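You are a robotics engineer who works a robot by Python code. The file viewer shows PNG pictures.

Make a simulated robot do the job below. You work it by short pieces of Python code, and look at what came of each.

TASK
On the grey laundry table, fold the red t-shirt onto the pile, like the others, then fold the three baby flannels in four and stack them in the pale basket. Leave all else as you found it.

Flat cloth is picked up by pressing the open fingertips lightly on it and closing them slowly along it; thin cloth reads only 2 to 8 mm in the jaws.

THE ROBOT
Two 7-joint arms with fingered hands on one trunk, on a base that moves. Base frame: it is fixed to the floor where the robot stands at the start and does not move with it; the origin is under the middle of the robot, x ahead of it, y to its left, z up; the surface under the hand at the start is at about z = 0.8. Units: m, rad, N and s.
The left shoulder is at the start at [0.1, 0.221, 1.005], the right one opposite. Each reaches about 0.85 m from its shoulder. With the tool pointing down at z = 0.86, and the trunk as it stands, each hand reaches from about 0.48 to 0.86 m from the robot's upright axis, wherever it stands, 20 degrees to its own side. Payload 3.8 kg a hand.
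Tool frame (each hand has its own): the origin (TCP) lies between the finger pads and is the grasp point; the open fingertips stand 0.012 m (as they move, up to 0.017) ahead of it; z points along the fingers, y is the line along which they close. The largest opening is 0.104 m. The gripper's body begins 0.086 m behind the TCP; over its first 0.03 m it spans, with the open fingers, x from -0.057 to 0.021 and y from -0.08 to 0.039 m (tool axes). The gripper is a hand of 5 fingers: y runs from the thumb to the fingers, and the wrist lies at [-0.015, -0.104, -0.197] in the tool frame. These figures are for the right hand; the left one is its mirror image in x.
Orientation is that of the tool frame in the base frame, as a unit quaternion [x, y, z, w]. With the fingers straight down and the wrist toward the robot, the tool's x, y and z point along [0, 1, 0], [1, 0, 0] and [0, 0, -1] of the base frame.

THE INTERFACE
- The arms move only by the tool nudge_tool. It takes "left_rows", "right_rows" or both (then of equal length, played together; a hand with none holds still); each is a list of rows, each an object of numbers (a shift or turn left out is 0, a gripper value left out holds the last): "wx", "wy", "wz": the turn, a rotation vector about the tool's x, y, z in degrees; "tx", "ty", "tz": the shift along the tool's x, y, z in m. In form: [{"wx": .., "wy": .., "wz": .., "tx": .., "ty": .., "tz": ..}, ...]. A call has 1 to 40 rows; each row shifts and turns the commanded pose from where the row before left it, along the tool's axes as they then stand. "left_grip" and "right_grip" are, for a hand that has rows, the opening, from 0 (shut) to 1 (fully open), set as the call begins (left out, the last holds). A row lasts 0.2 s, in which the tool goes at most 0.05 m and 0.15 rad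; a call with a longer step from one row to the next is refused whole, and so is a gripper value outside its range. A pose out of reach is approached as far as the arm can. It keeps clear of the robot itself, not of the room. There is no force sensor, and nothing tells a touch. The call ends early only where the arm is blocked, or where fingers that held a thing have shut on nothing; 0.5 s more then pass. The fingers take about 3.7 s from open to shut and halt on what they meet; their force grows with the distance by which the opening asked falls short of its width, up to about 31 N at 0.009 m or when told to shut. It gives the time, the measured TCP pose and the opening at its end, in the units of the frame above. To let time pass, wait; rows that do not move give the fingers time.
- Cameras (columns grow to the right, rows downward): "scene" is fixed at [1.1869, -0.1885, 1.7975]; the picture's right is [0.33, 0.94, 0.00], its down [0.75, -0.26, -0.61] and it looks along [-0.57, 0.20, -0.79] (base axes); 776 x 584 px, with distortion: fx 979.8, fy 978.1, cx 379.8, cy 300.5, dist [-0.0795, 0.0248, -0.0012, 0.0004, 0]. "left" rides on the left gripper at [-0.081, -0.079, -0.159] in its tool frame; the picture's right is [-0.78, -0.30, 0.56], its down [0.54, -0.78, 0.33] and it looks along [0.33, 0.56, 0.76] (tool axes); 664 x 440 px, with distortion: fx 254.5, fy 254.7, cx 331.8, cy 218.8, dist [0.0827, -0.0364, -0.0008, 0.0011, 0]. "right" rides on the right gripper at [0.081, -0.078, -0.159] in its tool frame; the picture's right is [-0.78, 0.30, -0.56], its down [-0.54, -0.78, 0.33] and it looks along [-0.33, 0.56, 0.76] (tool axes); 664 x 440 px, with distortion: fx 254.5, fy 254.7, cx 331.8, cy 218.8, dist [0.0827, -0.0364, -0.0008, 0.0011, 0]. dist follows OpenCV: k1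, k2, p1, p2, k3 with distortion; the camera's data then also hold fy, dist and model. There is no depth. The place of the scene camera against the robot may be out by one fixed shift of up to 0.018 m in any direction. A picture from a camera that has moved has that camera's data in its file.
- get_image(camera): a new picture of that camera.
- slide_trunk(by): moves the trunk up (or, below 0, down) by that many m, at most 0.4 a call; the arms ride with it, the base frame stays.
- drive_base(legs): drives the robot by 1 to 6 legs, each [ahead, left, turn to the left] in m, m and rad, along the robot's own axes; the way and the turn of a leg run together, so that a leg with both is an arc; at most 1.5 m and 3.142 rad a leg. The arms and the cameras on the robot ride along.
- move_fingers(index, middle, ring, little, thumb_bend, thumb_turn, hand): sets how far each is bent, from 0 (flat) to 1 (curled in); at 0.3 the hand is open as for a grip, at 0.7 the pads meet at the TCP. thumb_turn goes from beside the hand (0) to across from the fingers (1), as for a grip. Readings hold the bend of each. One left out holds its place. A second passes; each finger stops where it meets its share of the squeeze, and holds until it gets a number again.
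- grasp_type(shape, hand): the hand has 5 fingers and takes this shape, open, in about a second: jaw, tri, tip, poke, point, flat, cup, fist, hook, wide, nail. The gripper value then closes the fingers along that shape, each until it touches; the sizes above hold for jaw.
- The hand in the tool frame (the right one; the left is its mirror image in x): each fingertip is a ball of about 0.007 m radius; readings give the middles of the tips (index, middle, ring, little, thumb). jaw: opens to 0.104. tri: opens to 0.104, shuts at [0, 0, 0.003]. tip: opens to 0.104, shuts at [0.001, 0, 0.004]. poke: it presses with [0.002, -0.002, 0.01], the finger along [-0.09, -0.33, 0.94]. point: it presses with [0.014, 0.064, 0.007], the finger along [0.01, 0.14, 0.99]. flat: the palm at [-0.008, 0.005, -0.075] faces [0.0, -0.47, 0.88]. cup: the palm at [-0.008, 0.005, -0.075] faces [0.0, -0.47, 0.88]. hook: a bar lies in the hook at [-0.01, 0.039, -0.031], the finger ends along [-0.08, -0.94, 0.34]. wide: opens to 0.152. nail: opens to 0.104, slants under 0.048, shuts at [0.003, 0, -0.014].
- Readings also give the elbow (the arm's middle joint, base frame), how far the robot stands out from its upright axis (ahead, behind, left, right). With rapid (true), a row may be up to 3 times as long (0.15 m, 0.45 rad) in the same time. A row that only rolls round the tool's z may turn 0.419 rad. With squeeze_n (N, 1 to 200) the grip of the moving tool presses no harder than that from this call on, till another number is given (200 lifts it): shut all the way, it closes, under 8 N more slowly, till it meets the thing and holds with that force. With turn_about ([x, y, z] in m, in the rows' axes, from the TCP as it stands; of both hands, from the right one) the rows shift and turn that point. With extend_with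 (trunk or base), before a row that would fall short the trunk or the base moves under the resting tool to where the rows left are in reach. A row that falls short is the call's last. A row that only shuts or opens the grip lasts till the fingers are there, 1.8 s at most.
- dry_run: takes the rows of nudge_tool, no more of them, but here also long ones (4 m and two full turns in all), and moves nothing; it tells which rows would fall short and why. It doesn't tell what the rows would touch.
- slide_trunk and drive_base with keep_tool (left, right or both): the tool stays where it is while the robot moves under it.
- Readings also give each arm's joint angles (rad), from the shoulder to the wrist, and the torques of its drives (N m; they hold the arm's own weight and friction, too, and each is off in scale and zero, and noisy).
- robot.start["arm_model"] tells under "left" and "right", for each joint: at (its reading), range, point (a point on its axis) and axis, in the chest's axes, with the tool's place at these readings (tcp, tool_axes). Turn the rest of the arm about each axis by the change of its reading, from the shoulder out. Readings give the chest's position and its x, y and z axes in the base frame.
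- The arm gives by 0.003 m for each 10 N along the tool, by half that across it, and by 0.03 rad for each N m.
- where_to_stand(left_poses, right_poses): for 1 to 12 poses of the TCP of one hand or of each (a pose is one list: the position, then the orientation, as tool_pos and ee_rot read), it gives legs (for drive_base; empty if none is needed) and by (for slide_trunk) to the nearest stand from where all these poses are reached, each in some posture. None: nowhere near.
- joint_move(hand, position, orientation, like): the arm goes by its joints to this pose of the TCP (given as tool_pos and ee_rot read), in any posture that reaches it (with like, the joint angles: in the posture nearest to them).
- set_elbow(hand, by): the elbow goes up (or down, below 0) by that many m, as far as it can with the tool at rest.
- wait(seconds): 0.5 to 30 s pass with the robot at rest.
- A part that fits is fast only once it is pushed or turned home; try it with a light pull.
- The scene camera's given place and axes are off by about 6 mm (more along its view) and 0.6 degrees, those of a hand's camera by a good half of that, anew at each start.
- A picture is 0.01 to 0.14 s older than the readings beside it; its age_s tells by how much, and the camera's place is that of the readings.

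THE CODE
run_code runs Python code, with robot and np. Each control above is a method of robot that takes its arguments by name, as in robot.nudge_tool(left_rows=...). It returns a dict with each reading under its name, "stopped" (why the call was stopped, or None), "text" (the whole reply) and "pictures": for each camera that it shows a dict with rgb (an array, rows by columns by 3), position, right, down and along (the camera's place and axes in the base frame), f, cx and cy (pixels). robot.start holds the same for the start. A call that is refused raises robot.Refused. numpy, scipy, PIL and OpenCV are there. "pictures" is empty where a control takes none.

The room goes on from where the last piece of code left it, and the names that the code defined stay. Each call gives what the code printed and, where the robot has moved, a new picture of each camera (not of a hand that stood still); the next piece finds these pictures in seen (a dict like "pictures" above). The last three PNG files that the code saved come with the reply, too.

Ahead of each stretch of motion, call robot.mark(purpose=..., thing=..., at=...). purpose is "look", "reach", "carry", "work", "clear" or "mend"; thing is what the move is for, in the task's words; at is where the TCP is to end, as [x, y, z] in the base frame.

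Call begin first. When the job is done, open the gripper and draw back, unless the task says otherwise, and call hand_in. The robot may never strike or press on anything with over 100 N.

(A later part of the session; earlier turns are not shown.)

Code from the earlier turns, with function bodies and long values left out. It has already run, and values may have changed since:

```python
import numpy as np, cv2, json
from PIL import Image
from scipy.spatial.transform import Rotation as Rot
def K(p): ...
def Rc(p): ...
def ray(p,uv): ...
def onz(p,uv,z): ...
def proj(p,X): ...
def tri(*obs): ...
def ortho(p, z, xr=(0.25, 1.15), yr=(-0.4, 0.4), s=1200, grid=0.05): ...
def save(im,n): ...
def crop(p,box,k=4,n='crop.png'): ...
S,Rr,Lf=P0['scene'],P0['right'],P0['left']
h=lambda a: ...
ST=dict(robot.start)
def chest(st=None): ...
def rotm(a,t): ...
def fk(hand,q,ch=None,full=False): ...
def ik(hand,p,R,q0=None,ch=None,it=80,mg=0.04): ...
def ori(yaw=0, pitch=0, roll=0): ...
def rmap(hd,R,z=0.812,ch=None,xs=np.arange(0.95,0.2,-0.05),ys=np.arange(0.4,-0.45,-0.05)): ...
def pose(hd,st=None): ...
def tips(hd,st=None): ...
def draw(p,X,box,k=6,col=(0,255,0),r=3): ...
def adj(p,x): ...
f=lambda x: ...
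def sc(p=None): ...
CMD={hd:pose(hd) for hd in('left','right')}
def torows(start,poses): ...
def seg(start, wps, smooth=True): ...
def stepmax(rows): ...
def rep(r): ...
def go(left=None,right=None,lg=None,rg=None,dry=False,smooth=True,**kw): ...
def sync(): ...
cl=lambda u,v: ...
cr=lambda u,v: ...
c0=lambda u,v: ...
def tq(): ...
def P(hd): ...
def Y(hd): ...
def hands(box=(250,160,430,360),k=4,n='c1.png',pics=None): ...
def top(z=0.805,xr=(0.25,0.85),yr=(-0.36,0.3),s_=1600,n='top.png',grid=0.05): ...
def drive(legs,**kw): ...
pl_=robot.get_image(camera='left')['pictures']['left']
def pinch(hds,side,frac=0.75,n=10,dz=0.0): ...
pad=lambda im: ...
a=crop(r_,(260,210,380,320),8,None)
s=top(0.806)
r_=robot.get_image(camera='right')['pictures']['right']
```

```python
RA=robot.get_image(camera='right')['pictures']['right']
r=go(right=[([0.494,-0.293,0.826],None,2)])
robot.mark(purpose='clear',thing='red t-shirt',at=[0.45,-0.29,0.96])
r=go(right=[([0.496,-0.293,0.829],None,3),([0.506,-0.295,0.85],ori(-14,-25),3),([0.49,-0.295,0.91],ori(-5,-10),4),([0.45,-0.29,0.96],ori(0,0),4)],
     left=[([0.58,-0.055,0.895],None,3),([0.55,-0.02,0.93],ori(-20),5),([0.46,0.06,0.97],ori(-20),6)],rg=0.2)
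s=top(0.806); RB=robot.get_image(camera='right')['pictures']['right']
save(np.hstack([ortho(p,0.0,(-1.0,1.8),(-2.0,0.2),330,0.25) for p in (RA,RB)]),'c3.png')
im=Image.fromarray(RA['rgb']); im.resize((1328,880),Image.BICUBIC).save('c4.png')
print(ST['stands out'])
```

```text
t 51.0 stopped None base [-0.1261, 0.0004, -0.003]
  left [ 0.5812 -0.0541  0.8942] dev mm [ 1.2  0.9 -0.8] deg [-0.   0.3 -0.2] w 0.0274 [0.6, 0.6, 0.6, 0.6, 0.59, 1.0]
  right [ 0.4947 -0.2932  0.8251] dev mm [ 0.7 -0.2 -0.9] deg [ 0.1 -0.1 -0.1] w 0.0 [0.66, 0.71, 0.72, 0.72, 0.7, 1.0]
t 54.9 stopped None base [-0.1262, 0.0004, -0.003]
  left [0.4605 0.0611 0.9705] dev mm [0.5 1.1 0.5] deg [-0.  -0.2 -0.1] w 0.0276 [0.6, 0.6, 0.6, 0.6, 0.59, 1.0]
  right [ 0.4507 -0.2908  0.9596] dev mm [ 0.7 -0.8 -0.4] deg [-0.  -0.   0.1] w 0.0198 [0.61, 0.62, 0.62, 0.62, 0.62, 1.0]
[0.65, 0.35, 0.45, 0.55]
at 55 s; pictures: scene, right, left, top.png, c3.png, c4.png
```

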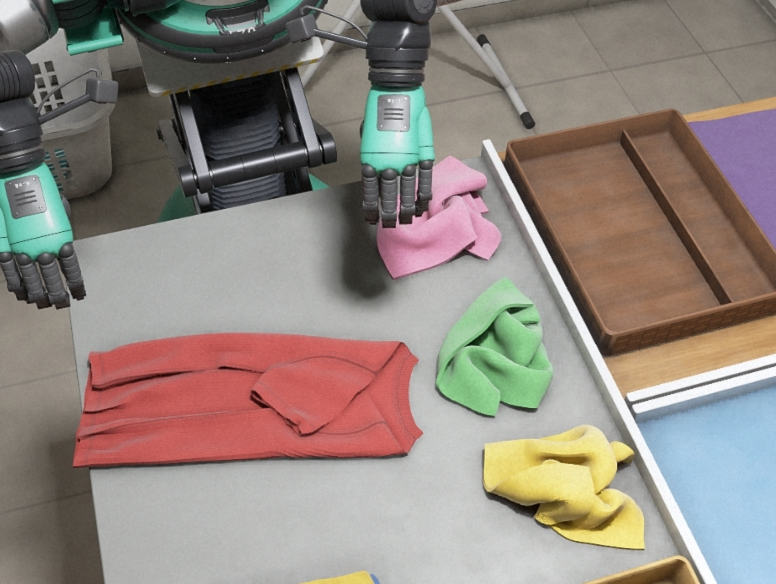

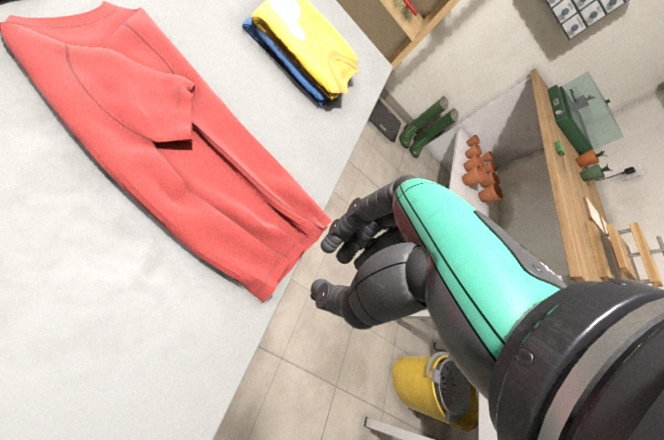

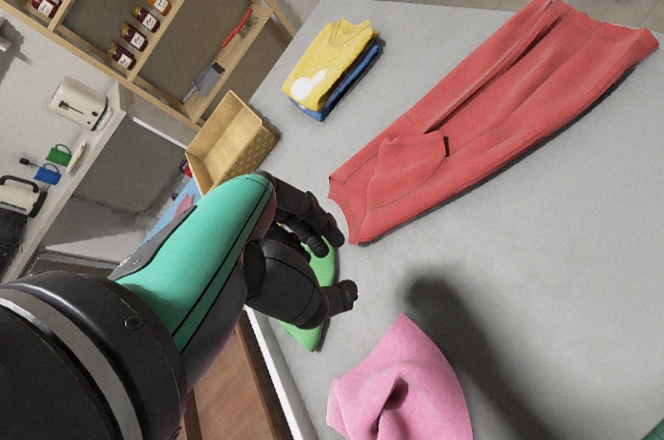

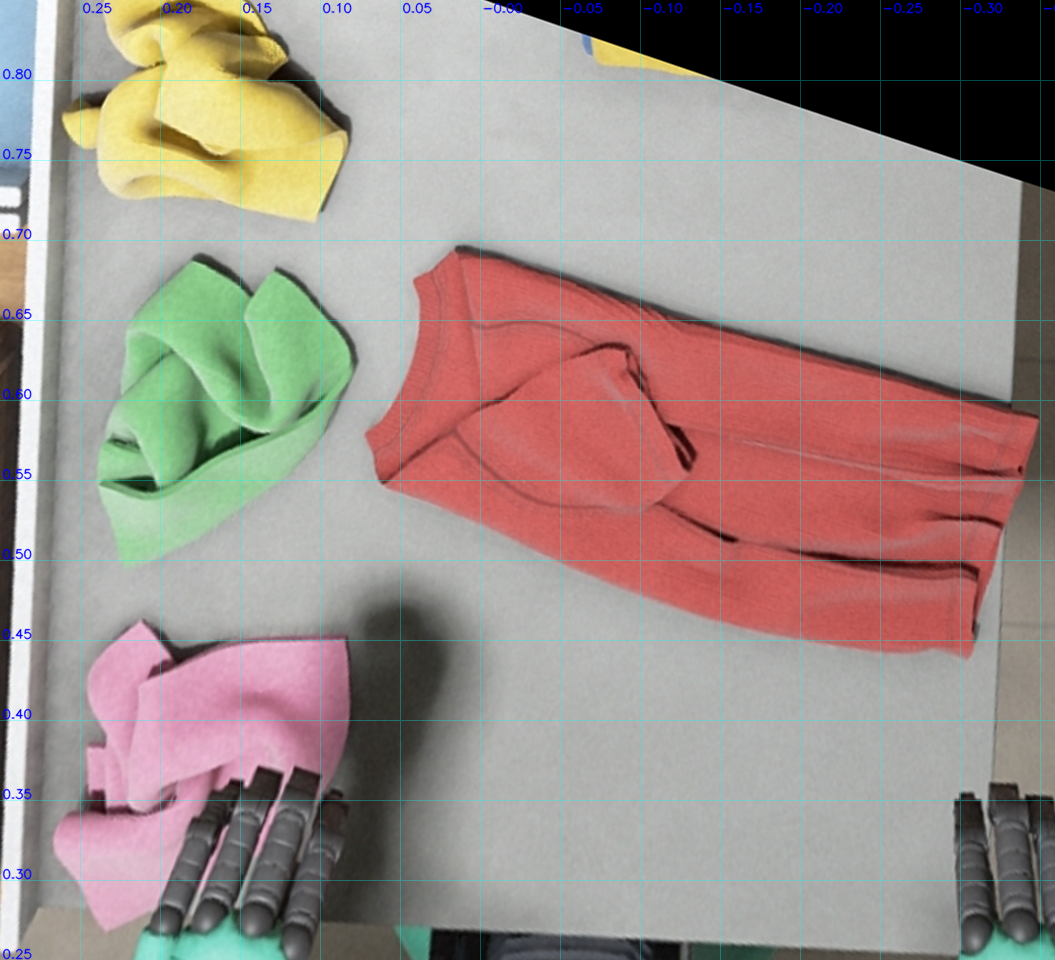

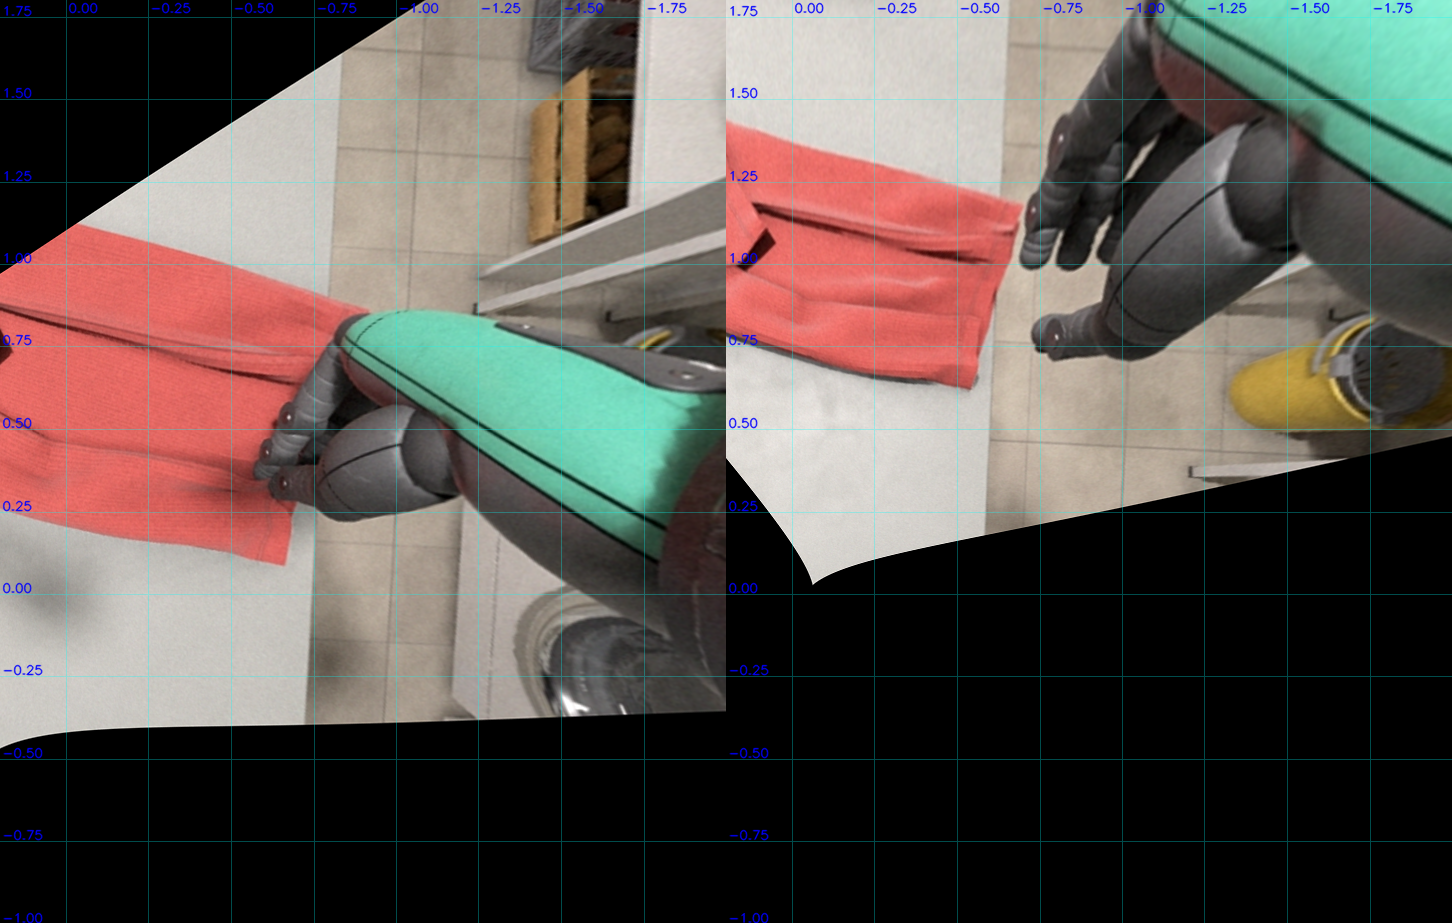

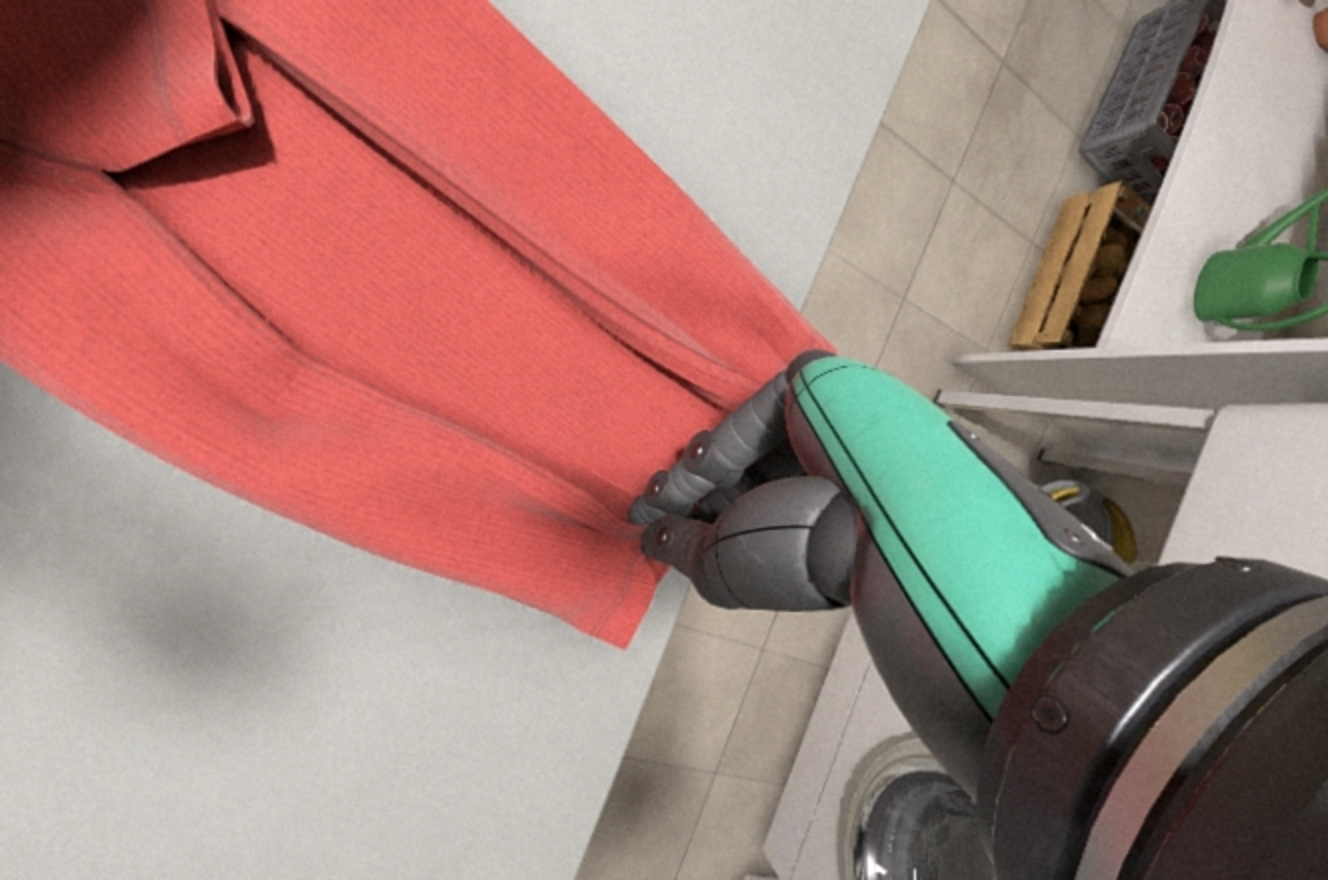

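```python
for z in (0.1,0.25,0.35):
    print(z,'front',onz(pl_,[(500,420),(392,438),(620,420)],z).round(2).tolist(),'sides',onz(s,[(160,220),(331,186)],z).round(2).tolist())
a=ortho(pl_,0.25,(-0.2,0.6),(-0.6,0.6),600,0.1); b=ortho(s,0.25,(-0.9,0.1),(-0.6,0.6),600,0.1)
save(np.vstack([a,b]),'c3.png')
for y in (-0.1,0.1,0.2,0.3):
    q=Rot.from_matrix(ori(90)).as_quat().tolist()
    print(y,robot.where_to_stand(left_poses=[[0.5,y,0.82]+q],right_poses=[[0.85,y,0.82]+q])['text'].replace('\n',' '))
```

```text
0.1 front [[0.09, -0.03, 0.1], [0.05, 0.28, 0.1], [0.08, -0.26, 0.1]] sides [[-0.4, -0.18, 0.1], [-0.37, 0.23, 0.1]]
0.25 front [[0.12, -0.05, 0.25], [0.08, 0.2, 0.25], [0.11, -0.24, 0.25]] sides [[-0.26, -0.18, 0.25], [-0.23, 0.19, 0.25]]
0.35 front [[0.14, -0.06, 0.35], [0.11, 0.16, 0.35], [0.13, -0.23, 0.35]] sides [[-0.16, -0.18, 0.35], [-0.14, 0.17, 0.35]]
-0.1 legs: [[0.525, -0.6, 0.0], [0.0, 0.0, 1.047]] by: 0.0
0.1 legs: [[0.75, -0.45, 0.0], [0.0, 0.0, 1.047]] by: 0.0
0.2 legs: [[0.75, -0.45, 0.0], [0.0, 0.0, 1.571]] by: 0.0
0.3 legs: [[0.75, -0.45, 0.0], [0.0, 0.0, 1.571]] by: 0.0
at 55 s; pictures: scene, c3.png
```

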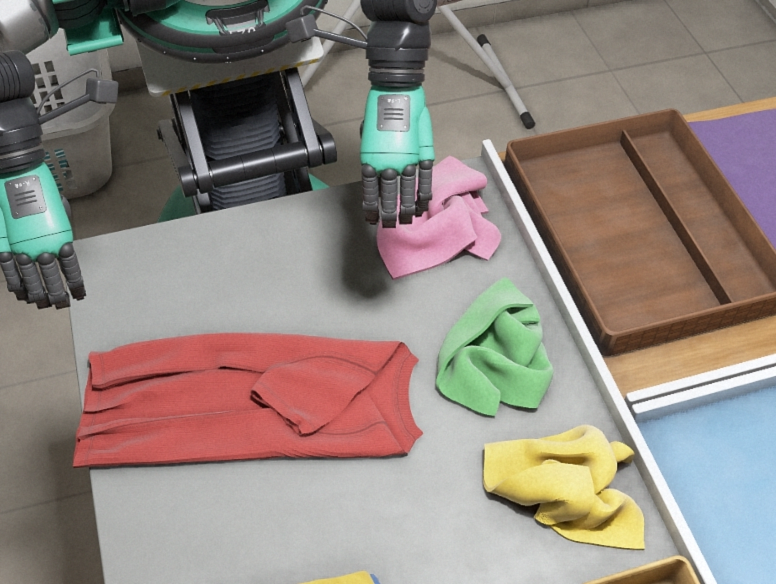

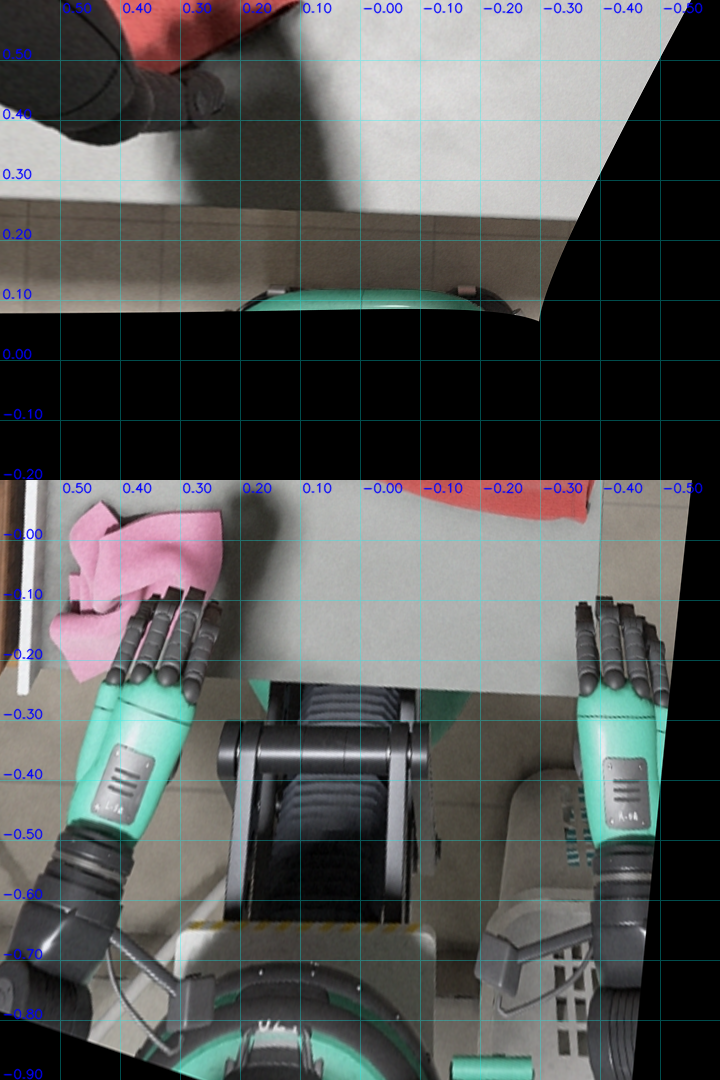

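```python
robot.mark(purpose='reach',thing='red t-shirt, shoulders, from the long side of the table',at=[0.57,0.03,0.95])
def slide(by,**kw):
    r=robot.slide_trunk(by=by,**kw); ST.update({k:v for k,v in r.items() if k!='pictures'}); sync(); rep(r)
    print(' chest',ST['chest position'],ST['chest axes'],ST['trunk travel left (down, up)'],ST['stands out'])
    if r['stopped']: print(r['text'][:700])
    return r
def leg(frm,to):
    x,y,a=frm; th=to[2]-a; D=Rot.from_euler('z',-a).as_matrix()[:2,:2]@(np.array(to[:2])-[x,y])
    if abs(th)>1e-4:
        V=np.array([[np.sin(th),-(1-np.cos(th))],[1-np.cos(th),np.sin(th)]])/th; D=np.linalg.solve(V,D)
    return [float(D[0]),float(D[1]),float(th)]
def legs(*stands):
    cur=ST['robot x, y, heading']; out=[]
    for s_ in stands: out.append(leg(cur,s_)); cur=s_
    return out
CH={0.0:chest(robot.start)}
r=slide(0.10)
L=legs((-0.115,-0.31,0.0),(0.23,-0.675,np.radians(87)),(0.47,-0.66,np.radians(87)))
print(np.round(L,3))
r=drive(L); print(ST['stands out'],ST['chest position'],ST['chest axes'])
```

```text
t 56.6 stopped None base [-0.1262, 0.0004, -0.003]
  left [0.4619 0.0607 1.0673] dev mm [0. 0. 0.] deg [0. 0. 0.] w 0.0276 [0.6, 0.6, 0.6, 0.6, 0.59, 1.0]
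  right [ 0.4511 -0.2911  1.0576] dev mm [0. 0. 0.] deg [0. 0. 0.] w 0.0198 [0.61, 0.62, 0.62, 0.62, 0.62, 1.0]
 chest [-0.1088, 0.0001, 1.1286] [[0.9855, -0.002, -0.1698], [0.0021, 1.0, 0.0001], [0.1698, -0.0004, 0.9855]] [-0.203, 0.254] [0.65, 0.35, 0.41, 0.51]
[[ 1.200e-02 -3.100e-01  3.000e-03]
 [-1.000e-03 -5.540e-01  1.518e+00]
 [ 2.800e-02 -2.390e-01  0.000e+00]]
t 64.5 stopped None base [0.4813, -0.6615, 1.53]
  left [ 0.444  -0.0713  1.0696] dev mm [0. 0. 0.] deg [0. 0. 0.] w 0.0276 [0.6, 0.6, 0.6, 0.6, 0.59, 1.0]
  right [ 0.7949 -0.094   1.0592] dev mm [0. 0. 0.] deg [0. 0. 0.] w 0.0198 [0.61, 0.62, 0.62, 0.62, 0.62, 1.0]
[0.65, 0.36, 0.41, 0.52] [0.4841, -0.6439, 1.1284] [[0.0376, 0.9849, -0.1692], [-0.9993, 0.0383, 0.0012], [0.0077, 0.169, 0.9856]]
at 64 s; pictures: scene, right, left
```

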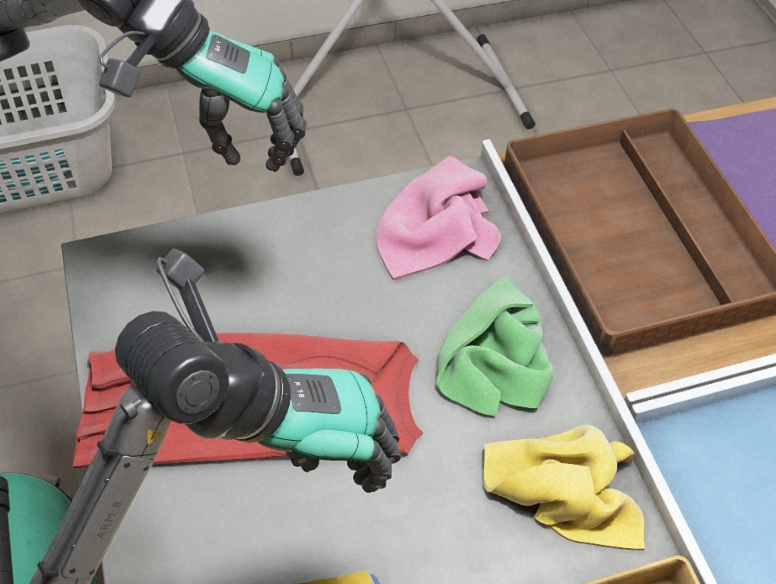

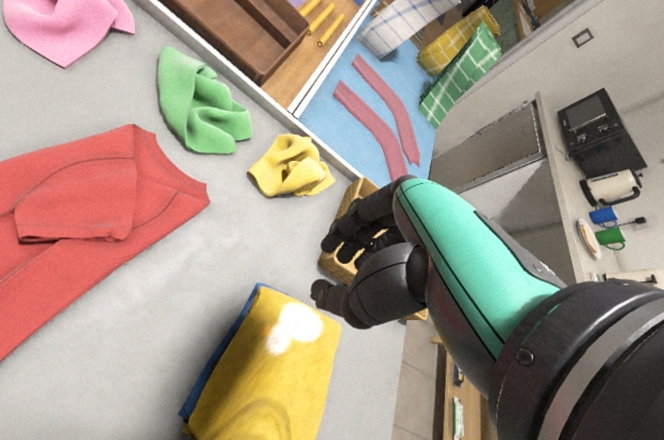

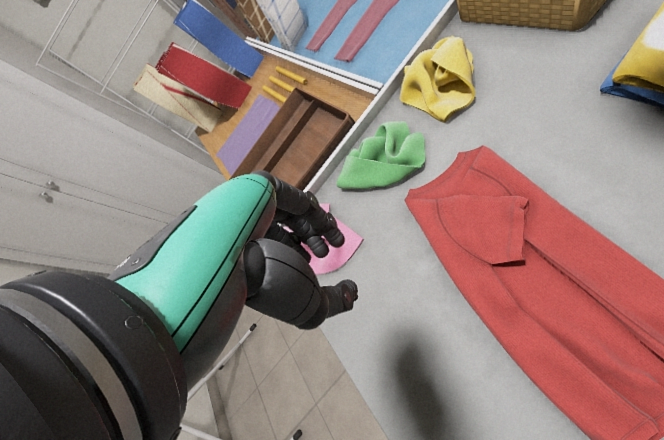

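```python
s=sc(seen['scene']); L2,R2=seen['left'],seen['right']
save(np.hstack([ortho(p,0.806,(0.42,0.75),(-0.36,0.15),1250) for p in (s,L2,R2)]),'c3.png')
save(np.hstack([ortho(p,0.83,(0.75,1.1),(-0.33,0.05),1600) for p in (R2,Rr)]),'c4.png')
def chest_at(stand,lvl):
    # chest pose for a base stand (x,y,heading) and a trunk level, from the levels seen so far
    ks=sorted(CHL); v=np.array([CHL[k] for k in ks]); c=[np.polyval(np.polyfit(ks,v[:,i],min(2,len(ks)-1)),lvl) for i in range(3)]
    Rz=Rot.from_euler('z',stand[2]).as_matrix()
    return Rz@np.array([c[0],0,c[1]])+[stand[0],stand[1],0],Rz@Rot.from_euler('y',c[2]).as_matrix()
CHL={0.0:(0.0634,1.0178,np.arcsin(0.3189)),0.1:(0.0175,1.1285,np.arcsin(0.1695))}
def test(hd,poses,stand,lvl):
    ch=chest_at(stand,lvl); q=np.array(ST[hd+'_joint angles']); out=[]
    for p,R in poses:
        q1,e=ik(hd,np.array(p,float),R,q,ch)
        if e>1e-3:
            q2,e2=ik(hd,np.array(p,float),R,None,ch,it=150)
            if e2<e: q1,e=q2,e2
        q=q1; out.append('ok' if e<1e-3 else f'{e*1e3:.0f}mm')
        out[-1]+=f'(q4 {q[3]:.2f} q6 {q[5]:.2f})'
    return out
for yw in (25,35,45):
  for lvl in (0.1,0.0):
    st=(0.481,-0.6615,1.53)
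    print(yw,lvl,test('left',[([0.565,0.035,0.817],ori(74-yw))],st,lvl),test('right',[([0.672,0.003,0.817],ori(74+yw))],st,lvl))
for yw in (25,35,45):
  for lvl in (0.0,0.1,0.2):
    st=(0.49,-0.78,1.53)
    print(yw,lvl,test('left',[([0.465,-0.29,0.83],ori(74-yw,p)) for p in (0,30)]+[([0.46,-0.34,0.81],ori(87-yw,45))],st,lvl),test('right',[([0.57,-0.32,0.83],ori(74+yw,p)) for p in (0,30)]+[([0.57,-0.345,0.81],ori(87+yw,45))],st,lvl))
```

```text
25 0.1 ['ok(q4 0.53 q6 -0.90)'] ['ok(q4 1.32 q6 -1.13)']
25 0.0 ['ok(q4 1.08 q6 -1.21)'] ['ok(q4 1.62 q6 -1.44)']
35 0.1 ['1mm(q4 0.19 q6 -0.88)'] ['ok(q4 1.27 q6 -1.09)']
35 0.0 ['ok(q4 1.00 q6 -1.20)'] ['ok(q4 1.58 q6 -1.39)']
45 0.1 ['12mm(q4 0.11 q6 -0.94)'] ['ok(q4 1.21 q6 -1.09)']
45 0.0 ['ok(q4 0.89 q6 -1.22)'] ['ok(q4 1.53 q6 -1.37)']
25 0.0 ['ok(q4 2.22 q6 -1.46)', '1mm(q4 2.47 q6 -0.83)', '48mm(q4 2.47 q6 -0.88)'] ['ok(q4 2.36 q6 -1.84)', '42mm(q4 2.47 q6 -1.54)', '53mm(q4 2.47 q6 -0.84)']
25 0.1 ['ok(q4 2.00 q6 -1.16)', 'ok(q4 2.17 q6 -0.54)', 'ok(q4 2.25 q6 -0.42)'] ['ok(q4 2.17 q6 -1.50)', 'ok(q4 2.32 q6 -1.15)', 'ok(q4 2.27 q6 -0.73)']
25 0.2 ['ok(q4 1.64 q6 -0.86)', 'ok(q4 1.73 q6 -0.26)', 'ok(q4 1.76 q6 0.02)'] ['ok(q4 1.81 q6 -1.18)', 'ok(q4 1.90 q6 -0.84)', 'ok(q4 1.78 q6 -0.48)']
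35 0.0 ['ok(q4 2.17 q6 -1.40)', 'ok(q4 2.40 q6 -0.68)', '39mm(q4 2.47 q6 -0.50)'] ['ok(q4 2.36 q6 -1.73)', '46mm(q4 2.47 q6 -1.16)', '43mm(q4 2.47 q6 -0.48)']
35 0.1 ['ok(q4 1.96 q6 -1.11)', 'ok(q4 2.09 q6 -0.40)', 'ok(q4 2.22 q6 -0.21)'] ['ok(q4 2.16 q6 -1.40)', 'ok(q4 2.32 q6 -0.90)', 'ok(q4 2.23 q6 -0.32)']
35 0.2 ['ok(q4 1.58 q6 -0.82)', 'ok(q4 1.65 q6 -0.10)', 'ok(q4 1.72 q6 0.10)'] ['ok(q4 1.81 q6 -1.08)', 'ok(q4 1.89 q6 -0.58)', 'ok(q4 1.74 q6 0.16)']
45 0.0 ['ok(q4 2.12 q6 -1.38)', 'ok(q4 2.31 q6 -0.66)', '21mm(q4 2.47 q6 -0.26)'] ['ok(q4 2.35 q6 -1.63)', '38mm(q4 2.47 q6 -0.82)', '24mm(q4 2.47 q6 -0.23)']
45 0.1 ['ok(q4 1.90 q6 -1.10)', 'ok(q4 1.99 q6 -0.41)', 'ok(q4 2.16 q6 -0.10)'] ['ok(q4 2.14 q6 -1.31)', 'ok(q4 2.30 q6 -0.68)', 'ok(q4 2.17 q6 -0.06)']
45 0.2 ['ok(q4 1.52 q6 -0.83)', 'ok(q4 1.54 q6 -0.38)', 'ok(q4 1.65 q6 -0.35)'] ['ok(q4 1.78 q6 -1.00)', 'ok(q4 1.86 q6 -0.38)', 'ok(q4 1.67 q6 0.22)']
at 64 s; pictures: c3.png, c4.png
```

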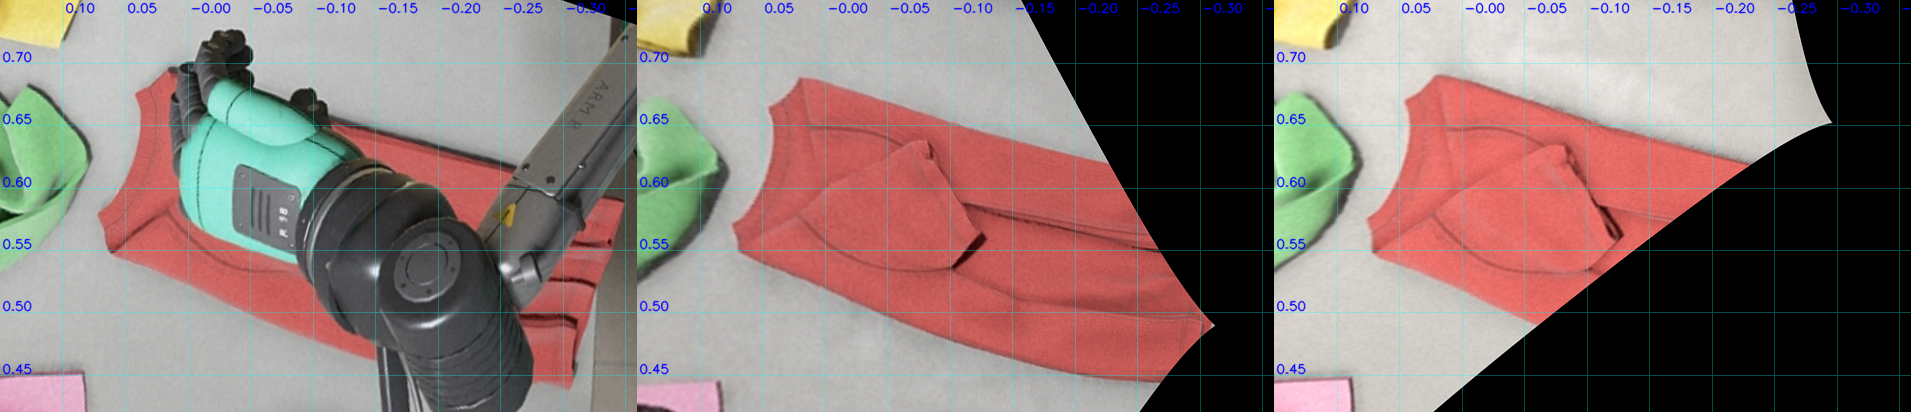

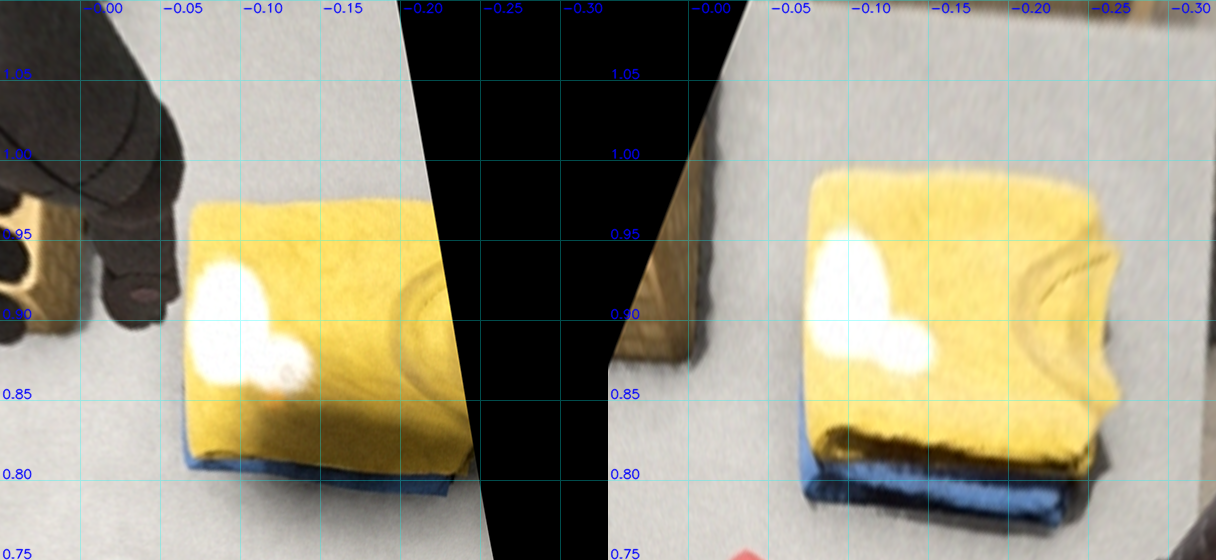

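```python
av=np.array([0.276,0.961,0]); lv=np.array([0.961,-0.276,0]); Z=np.array([0,0,1.])
shc=np.array([0.619,0.043,0])   # middle between the shoulder corners
def sp(a,l,z): return shc+a*av+l*lv+z*Z
OL=ori(74-18,0,-10); OR=ori(74+18,0,10)
robot.mark(purpose='reach',thing='red t-shirt, both shoulders',at=sp(-0.008,-0.058,0.82).tolist())
Lw=[(sp(-0.06,-0.11,0.94),ori(60,0,-7),6),(sp(-0.012,-0.060,0.865),OL,5),(sp(-0.008,-0.058,0.845),None,2)]
Rw=[(sp(-0.05,0.11,0.94),ori(90,0,7),6),(sp(-0.012,0.060,0.865),OR,5),(sp(-0.008,0.058,0.845),None,2)]
d=go(left=Lw+[(sp(-0.008,-0.058,0.815),None,2)],right=Rw+[(sp(-0.008,0.058,0.815),None,2)],dry=True)
if 'every row is in reach' in d['text']:
    r=go(left=Lw,right=Rw,lg=0.028/0.104,rg=0.028/0.104)
    def handortho(z,xr,yr,s_=2500,n='c3.png',cams=('left','right'),grid=0.025):
        ims=[]
        for c in cams:
            p=sc() if c=='scene' else robot.get_image(camera=c)['pictures'][c]
            im=ortho(p,z,xr,yr,s_,grid)
            for hd in('left','right'):
                for t in tips(hd): cv2.circle(im,(int((yr[1]-t[1])*s_),int((xr[1]-t[0])*s_)),int(0.007*s_),(0,255,0) if hd=='left' else (0,0,255),1)
            ims.append(im)
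        save(np.hstack(ims),n)
    handortho(0.807,(0.49,0.75),(-0.08,0.12),cams=('left','right','scene'))
```

```text
{'left_rows': array([0.032, 0.031]), 'right_rows': array([0.03 , 0.021])}
left hand would fall short: row 13, 15 (row 13: the arm is stretched; short by 0.007 m and 0.0 rad; the last pose is in reach with the trunk moved by -0.15 m; with extend_with the robot looks for a place from which the rows are in reach)
left fingertips at the last pose, as now bent (base frame): [[0.577, 0.065, 0.812], [0.563, 0.074, 0.809], [0.549, 0.084, 0.81], [0.536, 0.095, 0.819], [0.549, 0.034, 0.812]]
right fingertips at the last pose, as now bent (base frame): [[0.664, 0.037, 0.813], [0.681, 0.037, 0.81], [0.698, 0.039, 0.811], [0.714, 0.041, 0.82], [0.671, 0.001, 0.813]]
at 64 s; pictures: scene
```

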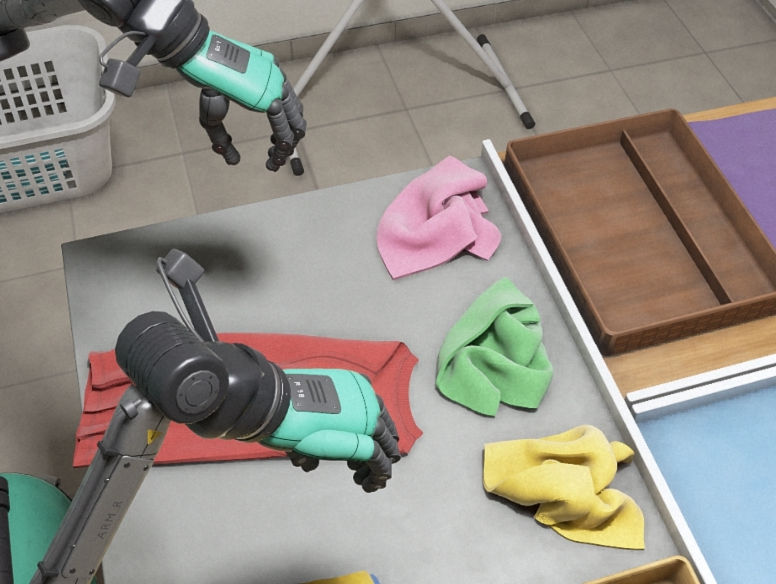

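```python
r=drive([[0.05,-0.02,0]])
def handortho(z,xr,yr,s_=2500,n='c3.png',cams=('left','right'),grid=0.025):
    ims=[]
    for c in cams:
        p=sc() if c=='scene' else robot.get_image(camera=c)['pictures'][c]
        im=ortho(p,z,xr,yr,s_,grid)
        for hd in('left','right'):
            for t in tips(hd): cv2.circle(im,(int((yr[1]-t[1])*s_),int((xr[1]-t[0])*s_)),int(0.007*s_),(0,255,0) if hd=='left' else (0,0,255),1)
        ims.append(im)
    save(np.hstack(ims),n)
Lw=[(sp(-0.05,-0.10,0.94),ori(60,0,-7),5),(sp(-0.012,-0.060,0.865),OL,4),(sp(-0.008,-0.058,0.845),None,2)]
Rw=[(sp(-0.04,0.11,0.94),ori(90,0,7),5),(sp(-0.012,0.060,0.865),OR,4),(sp(-0.008,0.058,0.845),None,2)]
d=go(left=Lw+[(sp(-0.008,-0.058,0.815),None,2)],right=Rw+[(sp(-0.008,0.058,0.815),None,2)],dry=True)
if 'every row is in reach' in d['text']:
    r=go(left=Lw,right=Rw,lg=0.028/0.104,rg=0.028/0.104)
    handortho(0.807,(0.49,0.75),(-0.08,0.12),cams=('left','right','scene'))
```

```text
t 65.7 stopped None base [0.4992, -0.6147, 1.532]
  left [ 0.4646 -0.0243  1.071 ] dev mm [0. 0. 0.] deg [0. 0. 0.] w 0.0276 [0.6, 0.6, 0.6, 0.6, 0.59, 1.0]
  right [ 0.8155 -0.0468  1.0613] dev mm [0. 0. 0.] deg [0. 0. 0.] w 0.0198 [0.61, 0.62, 0.62, 0.62, 0.62, 1.0]
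{'left_rows': array([0.032, 0.037]), 'right_rows': array([0.037, 0.026])}
every row is in reach
left fingertips at the last pose, as now bent (base frame): [[0.578, 0.066, 0.811], [0.564, 0.076, 0.808], [0.55, 0.086, 0.809], [0.537, 0.097, 0.818], [0.55, 0.036, 0.811]]
right fingertips at the last pose, as now bent (base frame): [[0.665, 0.039, 0.811], [0.682, 0.039, 0.808], [0.699, 0.041, 0.809], [0.715, 0.043, 0.818], [0.673, 0.003, 0.811]]
t 68.4 stopped None base [0.4993, -0.6145, 1.532]
  left [0.5614 0.0532 0.8437] dev mm [ 0.3  1.9 -1.3] deg [-0.3  0.   0.2] w 0.0285 [0.59, 0.59, 0.59, 0.59, 0.59, 1.0]
  right [0.6727 0.0212 0.8435] dev mm [ 0.2  1.9 -1.5] deg [-0.1  0.2 -0. ] w 0.0252 [0.59, 0.59, 0.59, 0.59, 0.61, 1.0]
at 68 s; pictures: scene, right, left, c3.png
```

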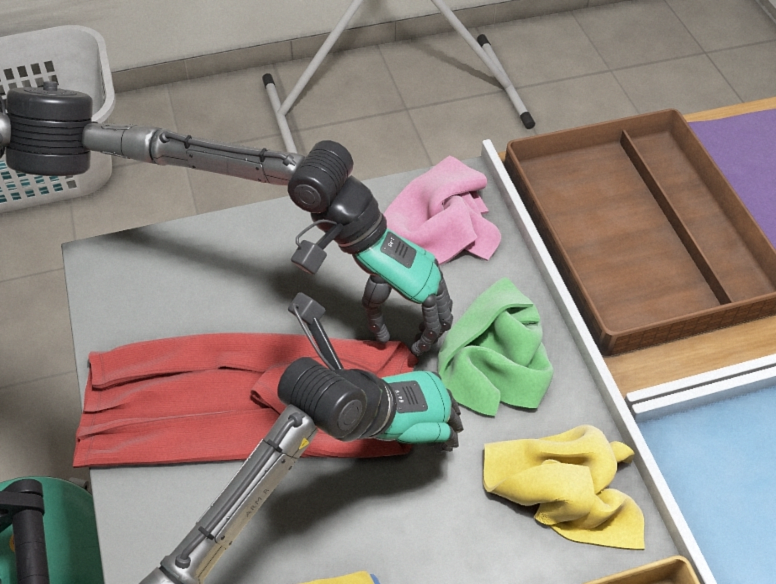

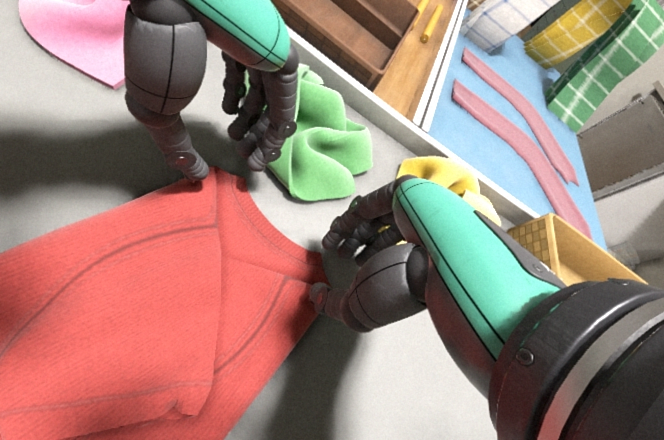

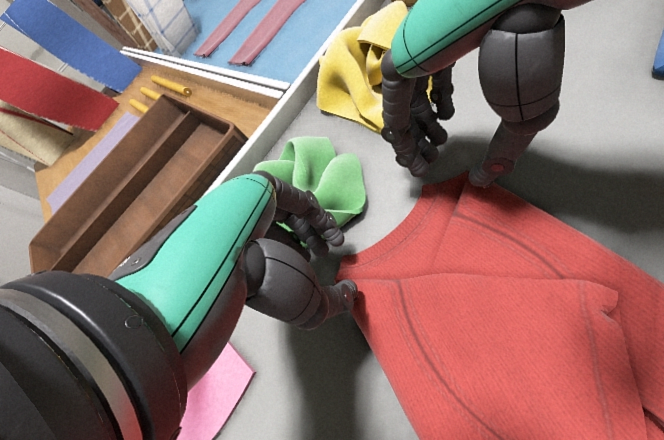

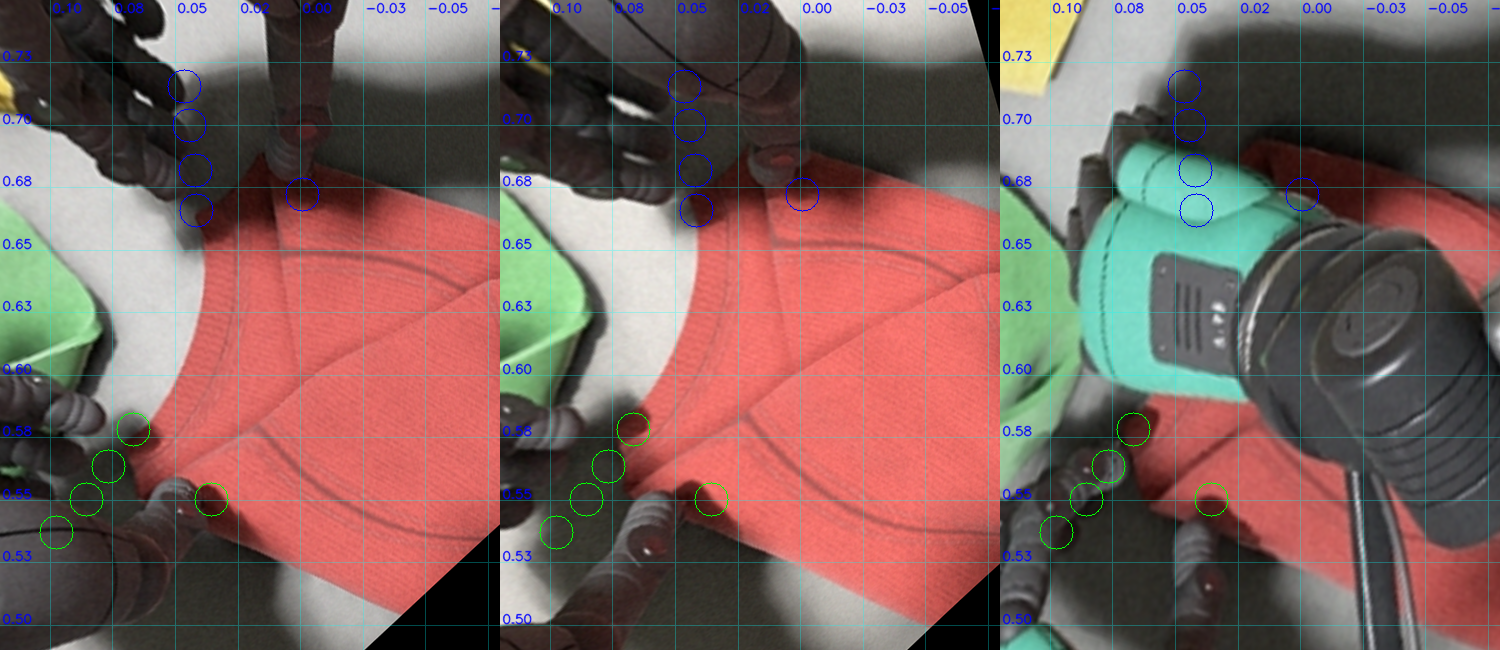

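```python
r=go(left=[(sp(-0.016,-0.055,0.826),None,3),(sp(-0.016,-0.055,0.8155),None,3)],right=[(sp(-0.015,0.054,0.826),None,3),(sp(-0.015,0.054,0.8155),None,3)]); tq()
hands(n='c2.png')
dev=[pose(hd)[0][2]-CMD[hd][0][2] for hd in('left','right')]
if min(dev)>0.0008:
    r=pinch(['left','right'],[-1,-1],frac=0.5); tq(); hands(box=(150,100,450,360),k=3)
```

```text
t 70.1 stopped None base [0.4993, -0.6145, 1.532]
  left [0.5629 0.0438 0.8158] dev mm [1.2 1.  0.3] deg [-0.2 -0.1  0.2] w 0.0293 [0.59, 0.59, 0.59, 0.59, 0.59, 1.0]
  right [0.6671 0.0156 0.8175] dev mm [0.3 1.9 2. ] deg [ 0.1  0.2 -0. ] w 0.0266 [0.59, 0.59, 0.59, 0.59, 0.6, 1.0]
    left [16.05, -0.83, 3.8, 4.22, 0.12, 0.37, 0.01] tipz [0.8058 0.8034 0.8039 0.8127 0.8059]
    right [13.12, 1.57, 4.19, 2.88, -0.03, 0.23, -0.13] tipz [0.8071 0.8039 0.8053 0.8154 0.808 ]
at 71 s; pictures: scene, right, left, c2.png
```

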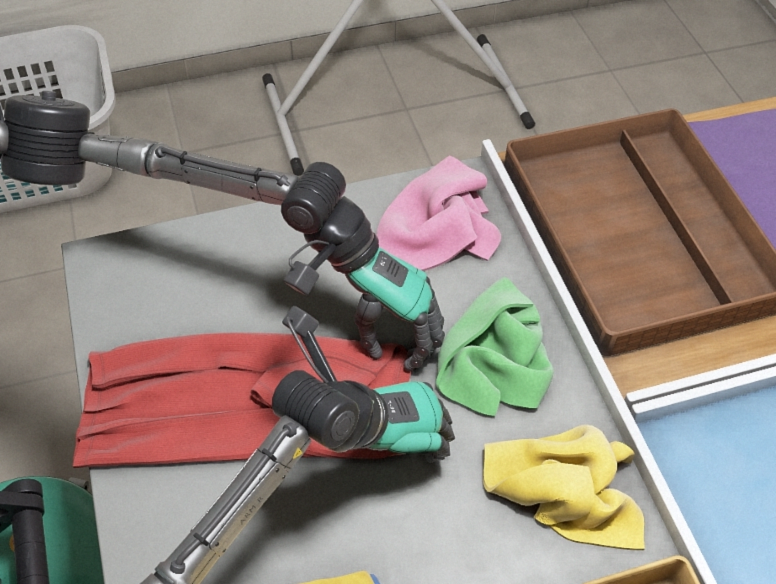

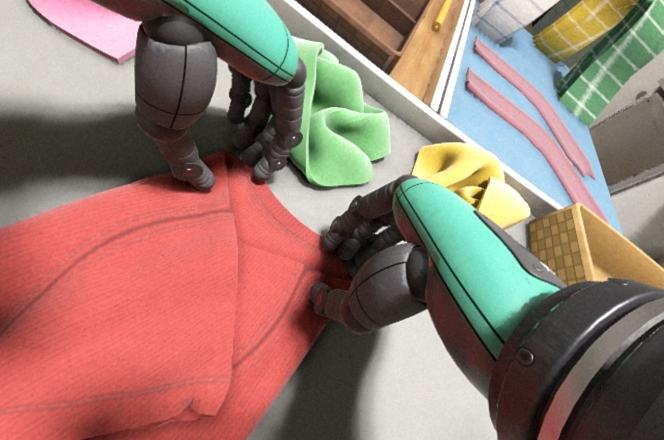

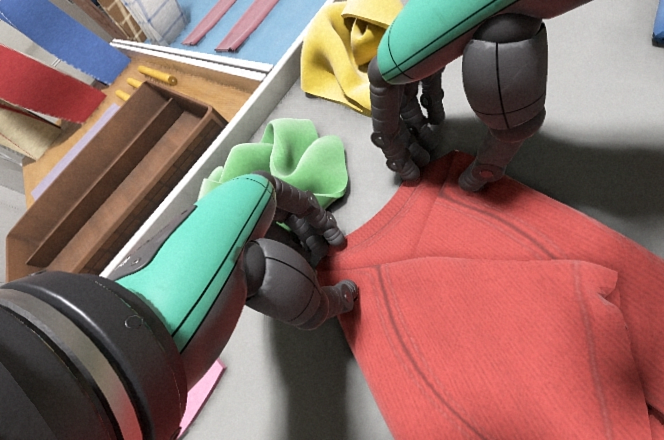

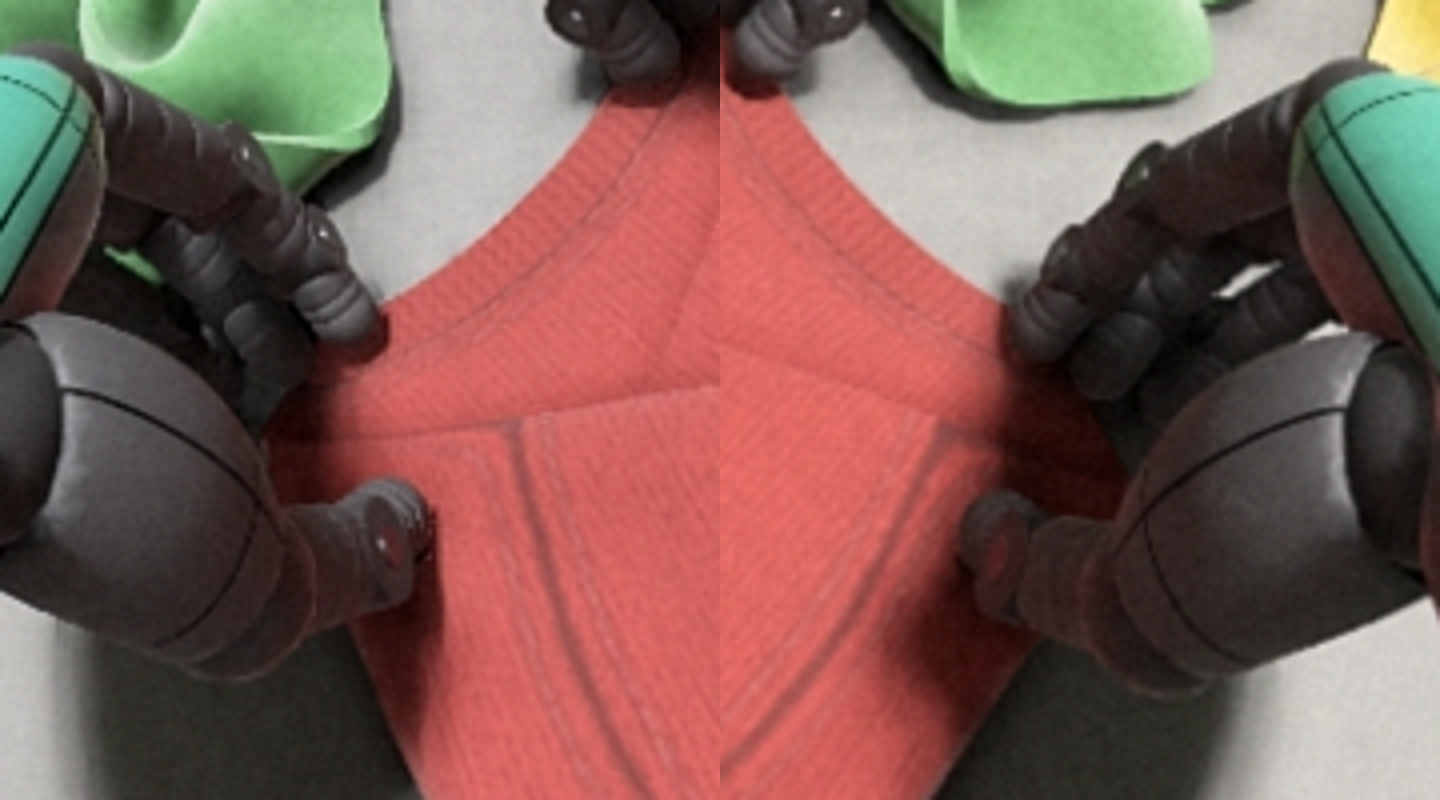

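```python
pl=P('left')-0.008*Y('left'); pl[2]=0.8135
pr=P('right')-0.007*Y('right'); pr[2]=0.815
r=go(left=[(pl,None,4),(pl,None,3)],right=[(pr,None,4),(pr,None,3)],lg=0,rg=0,smooth=False); tq(); hands(box=(150,100,450,360),k=3)
```

```text
t 72.7 stopped None base [0.4993, -0.6145, 1.532]
  left [0.5586 0.0382 0.8166] dev mm [1.3 2.  3.1] deg [-0.1 -0.2  0.1] w 0.0 [0.71, 0.7, 0.72, 0.72, 0.7, 1.0]
  right [0.6664 0.0085 0.8174] dev mm [-0.6  1.8  2.4] deg [ 0.1  0.2 -0. ] w 0.0 [0.71, 0.71, 0.72, 0.72, 0.7, 1.0]
    left [14.21, 0.05, 3.17, 3.11, -0.17, 0.22, -0.08] tipz [0.8087 0.803  0.8043 0.8136 0.8066]
    right [12.49, 3.09, 4.48, 2.92, -0.22, 0.25, -0.14] tipz [0.8093 0.8044 0.8047 0.815  0.8076]
at 73 s; pictures: scene, right, left, c1.png
```

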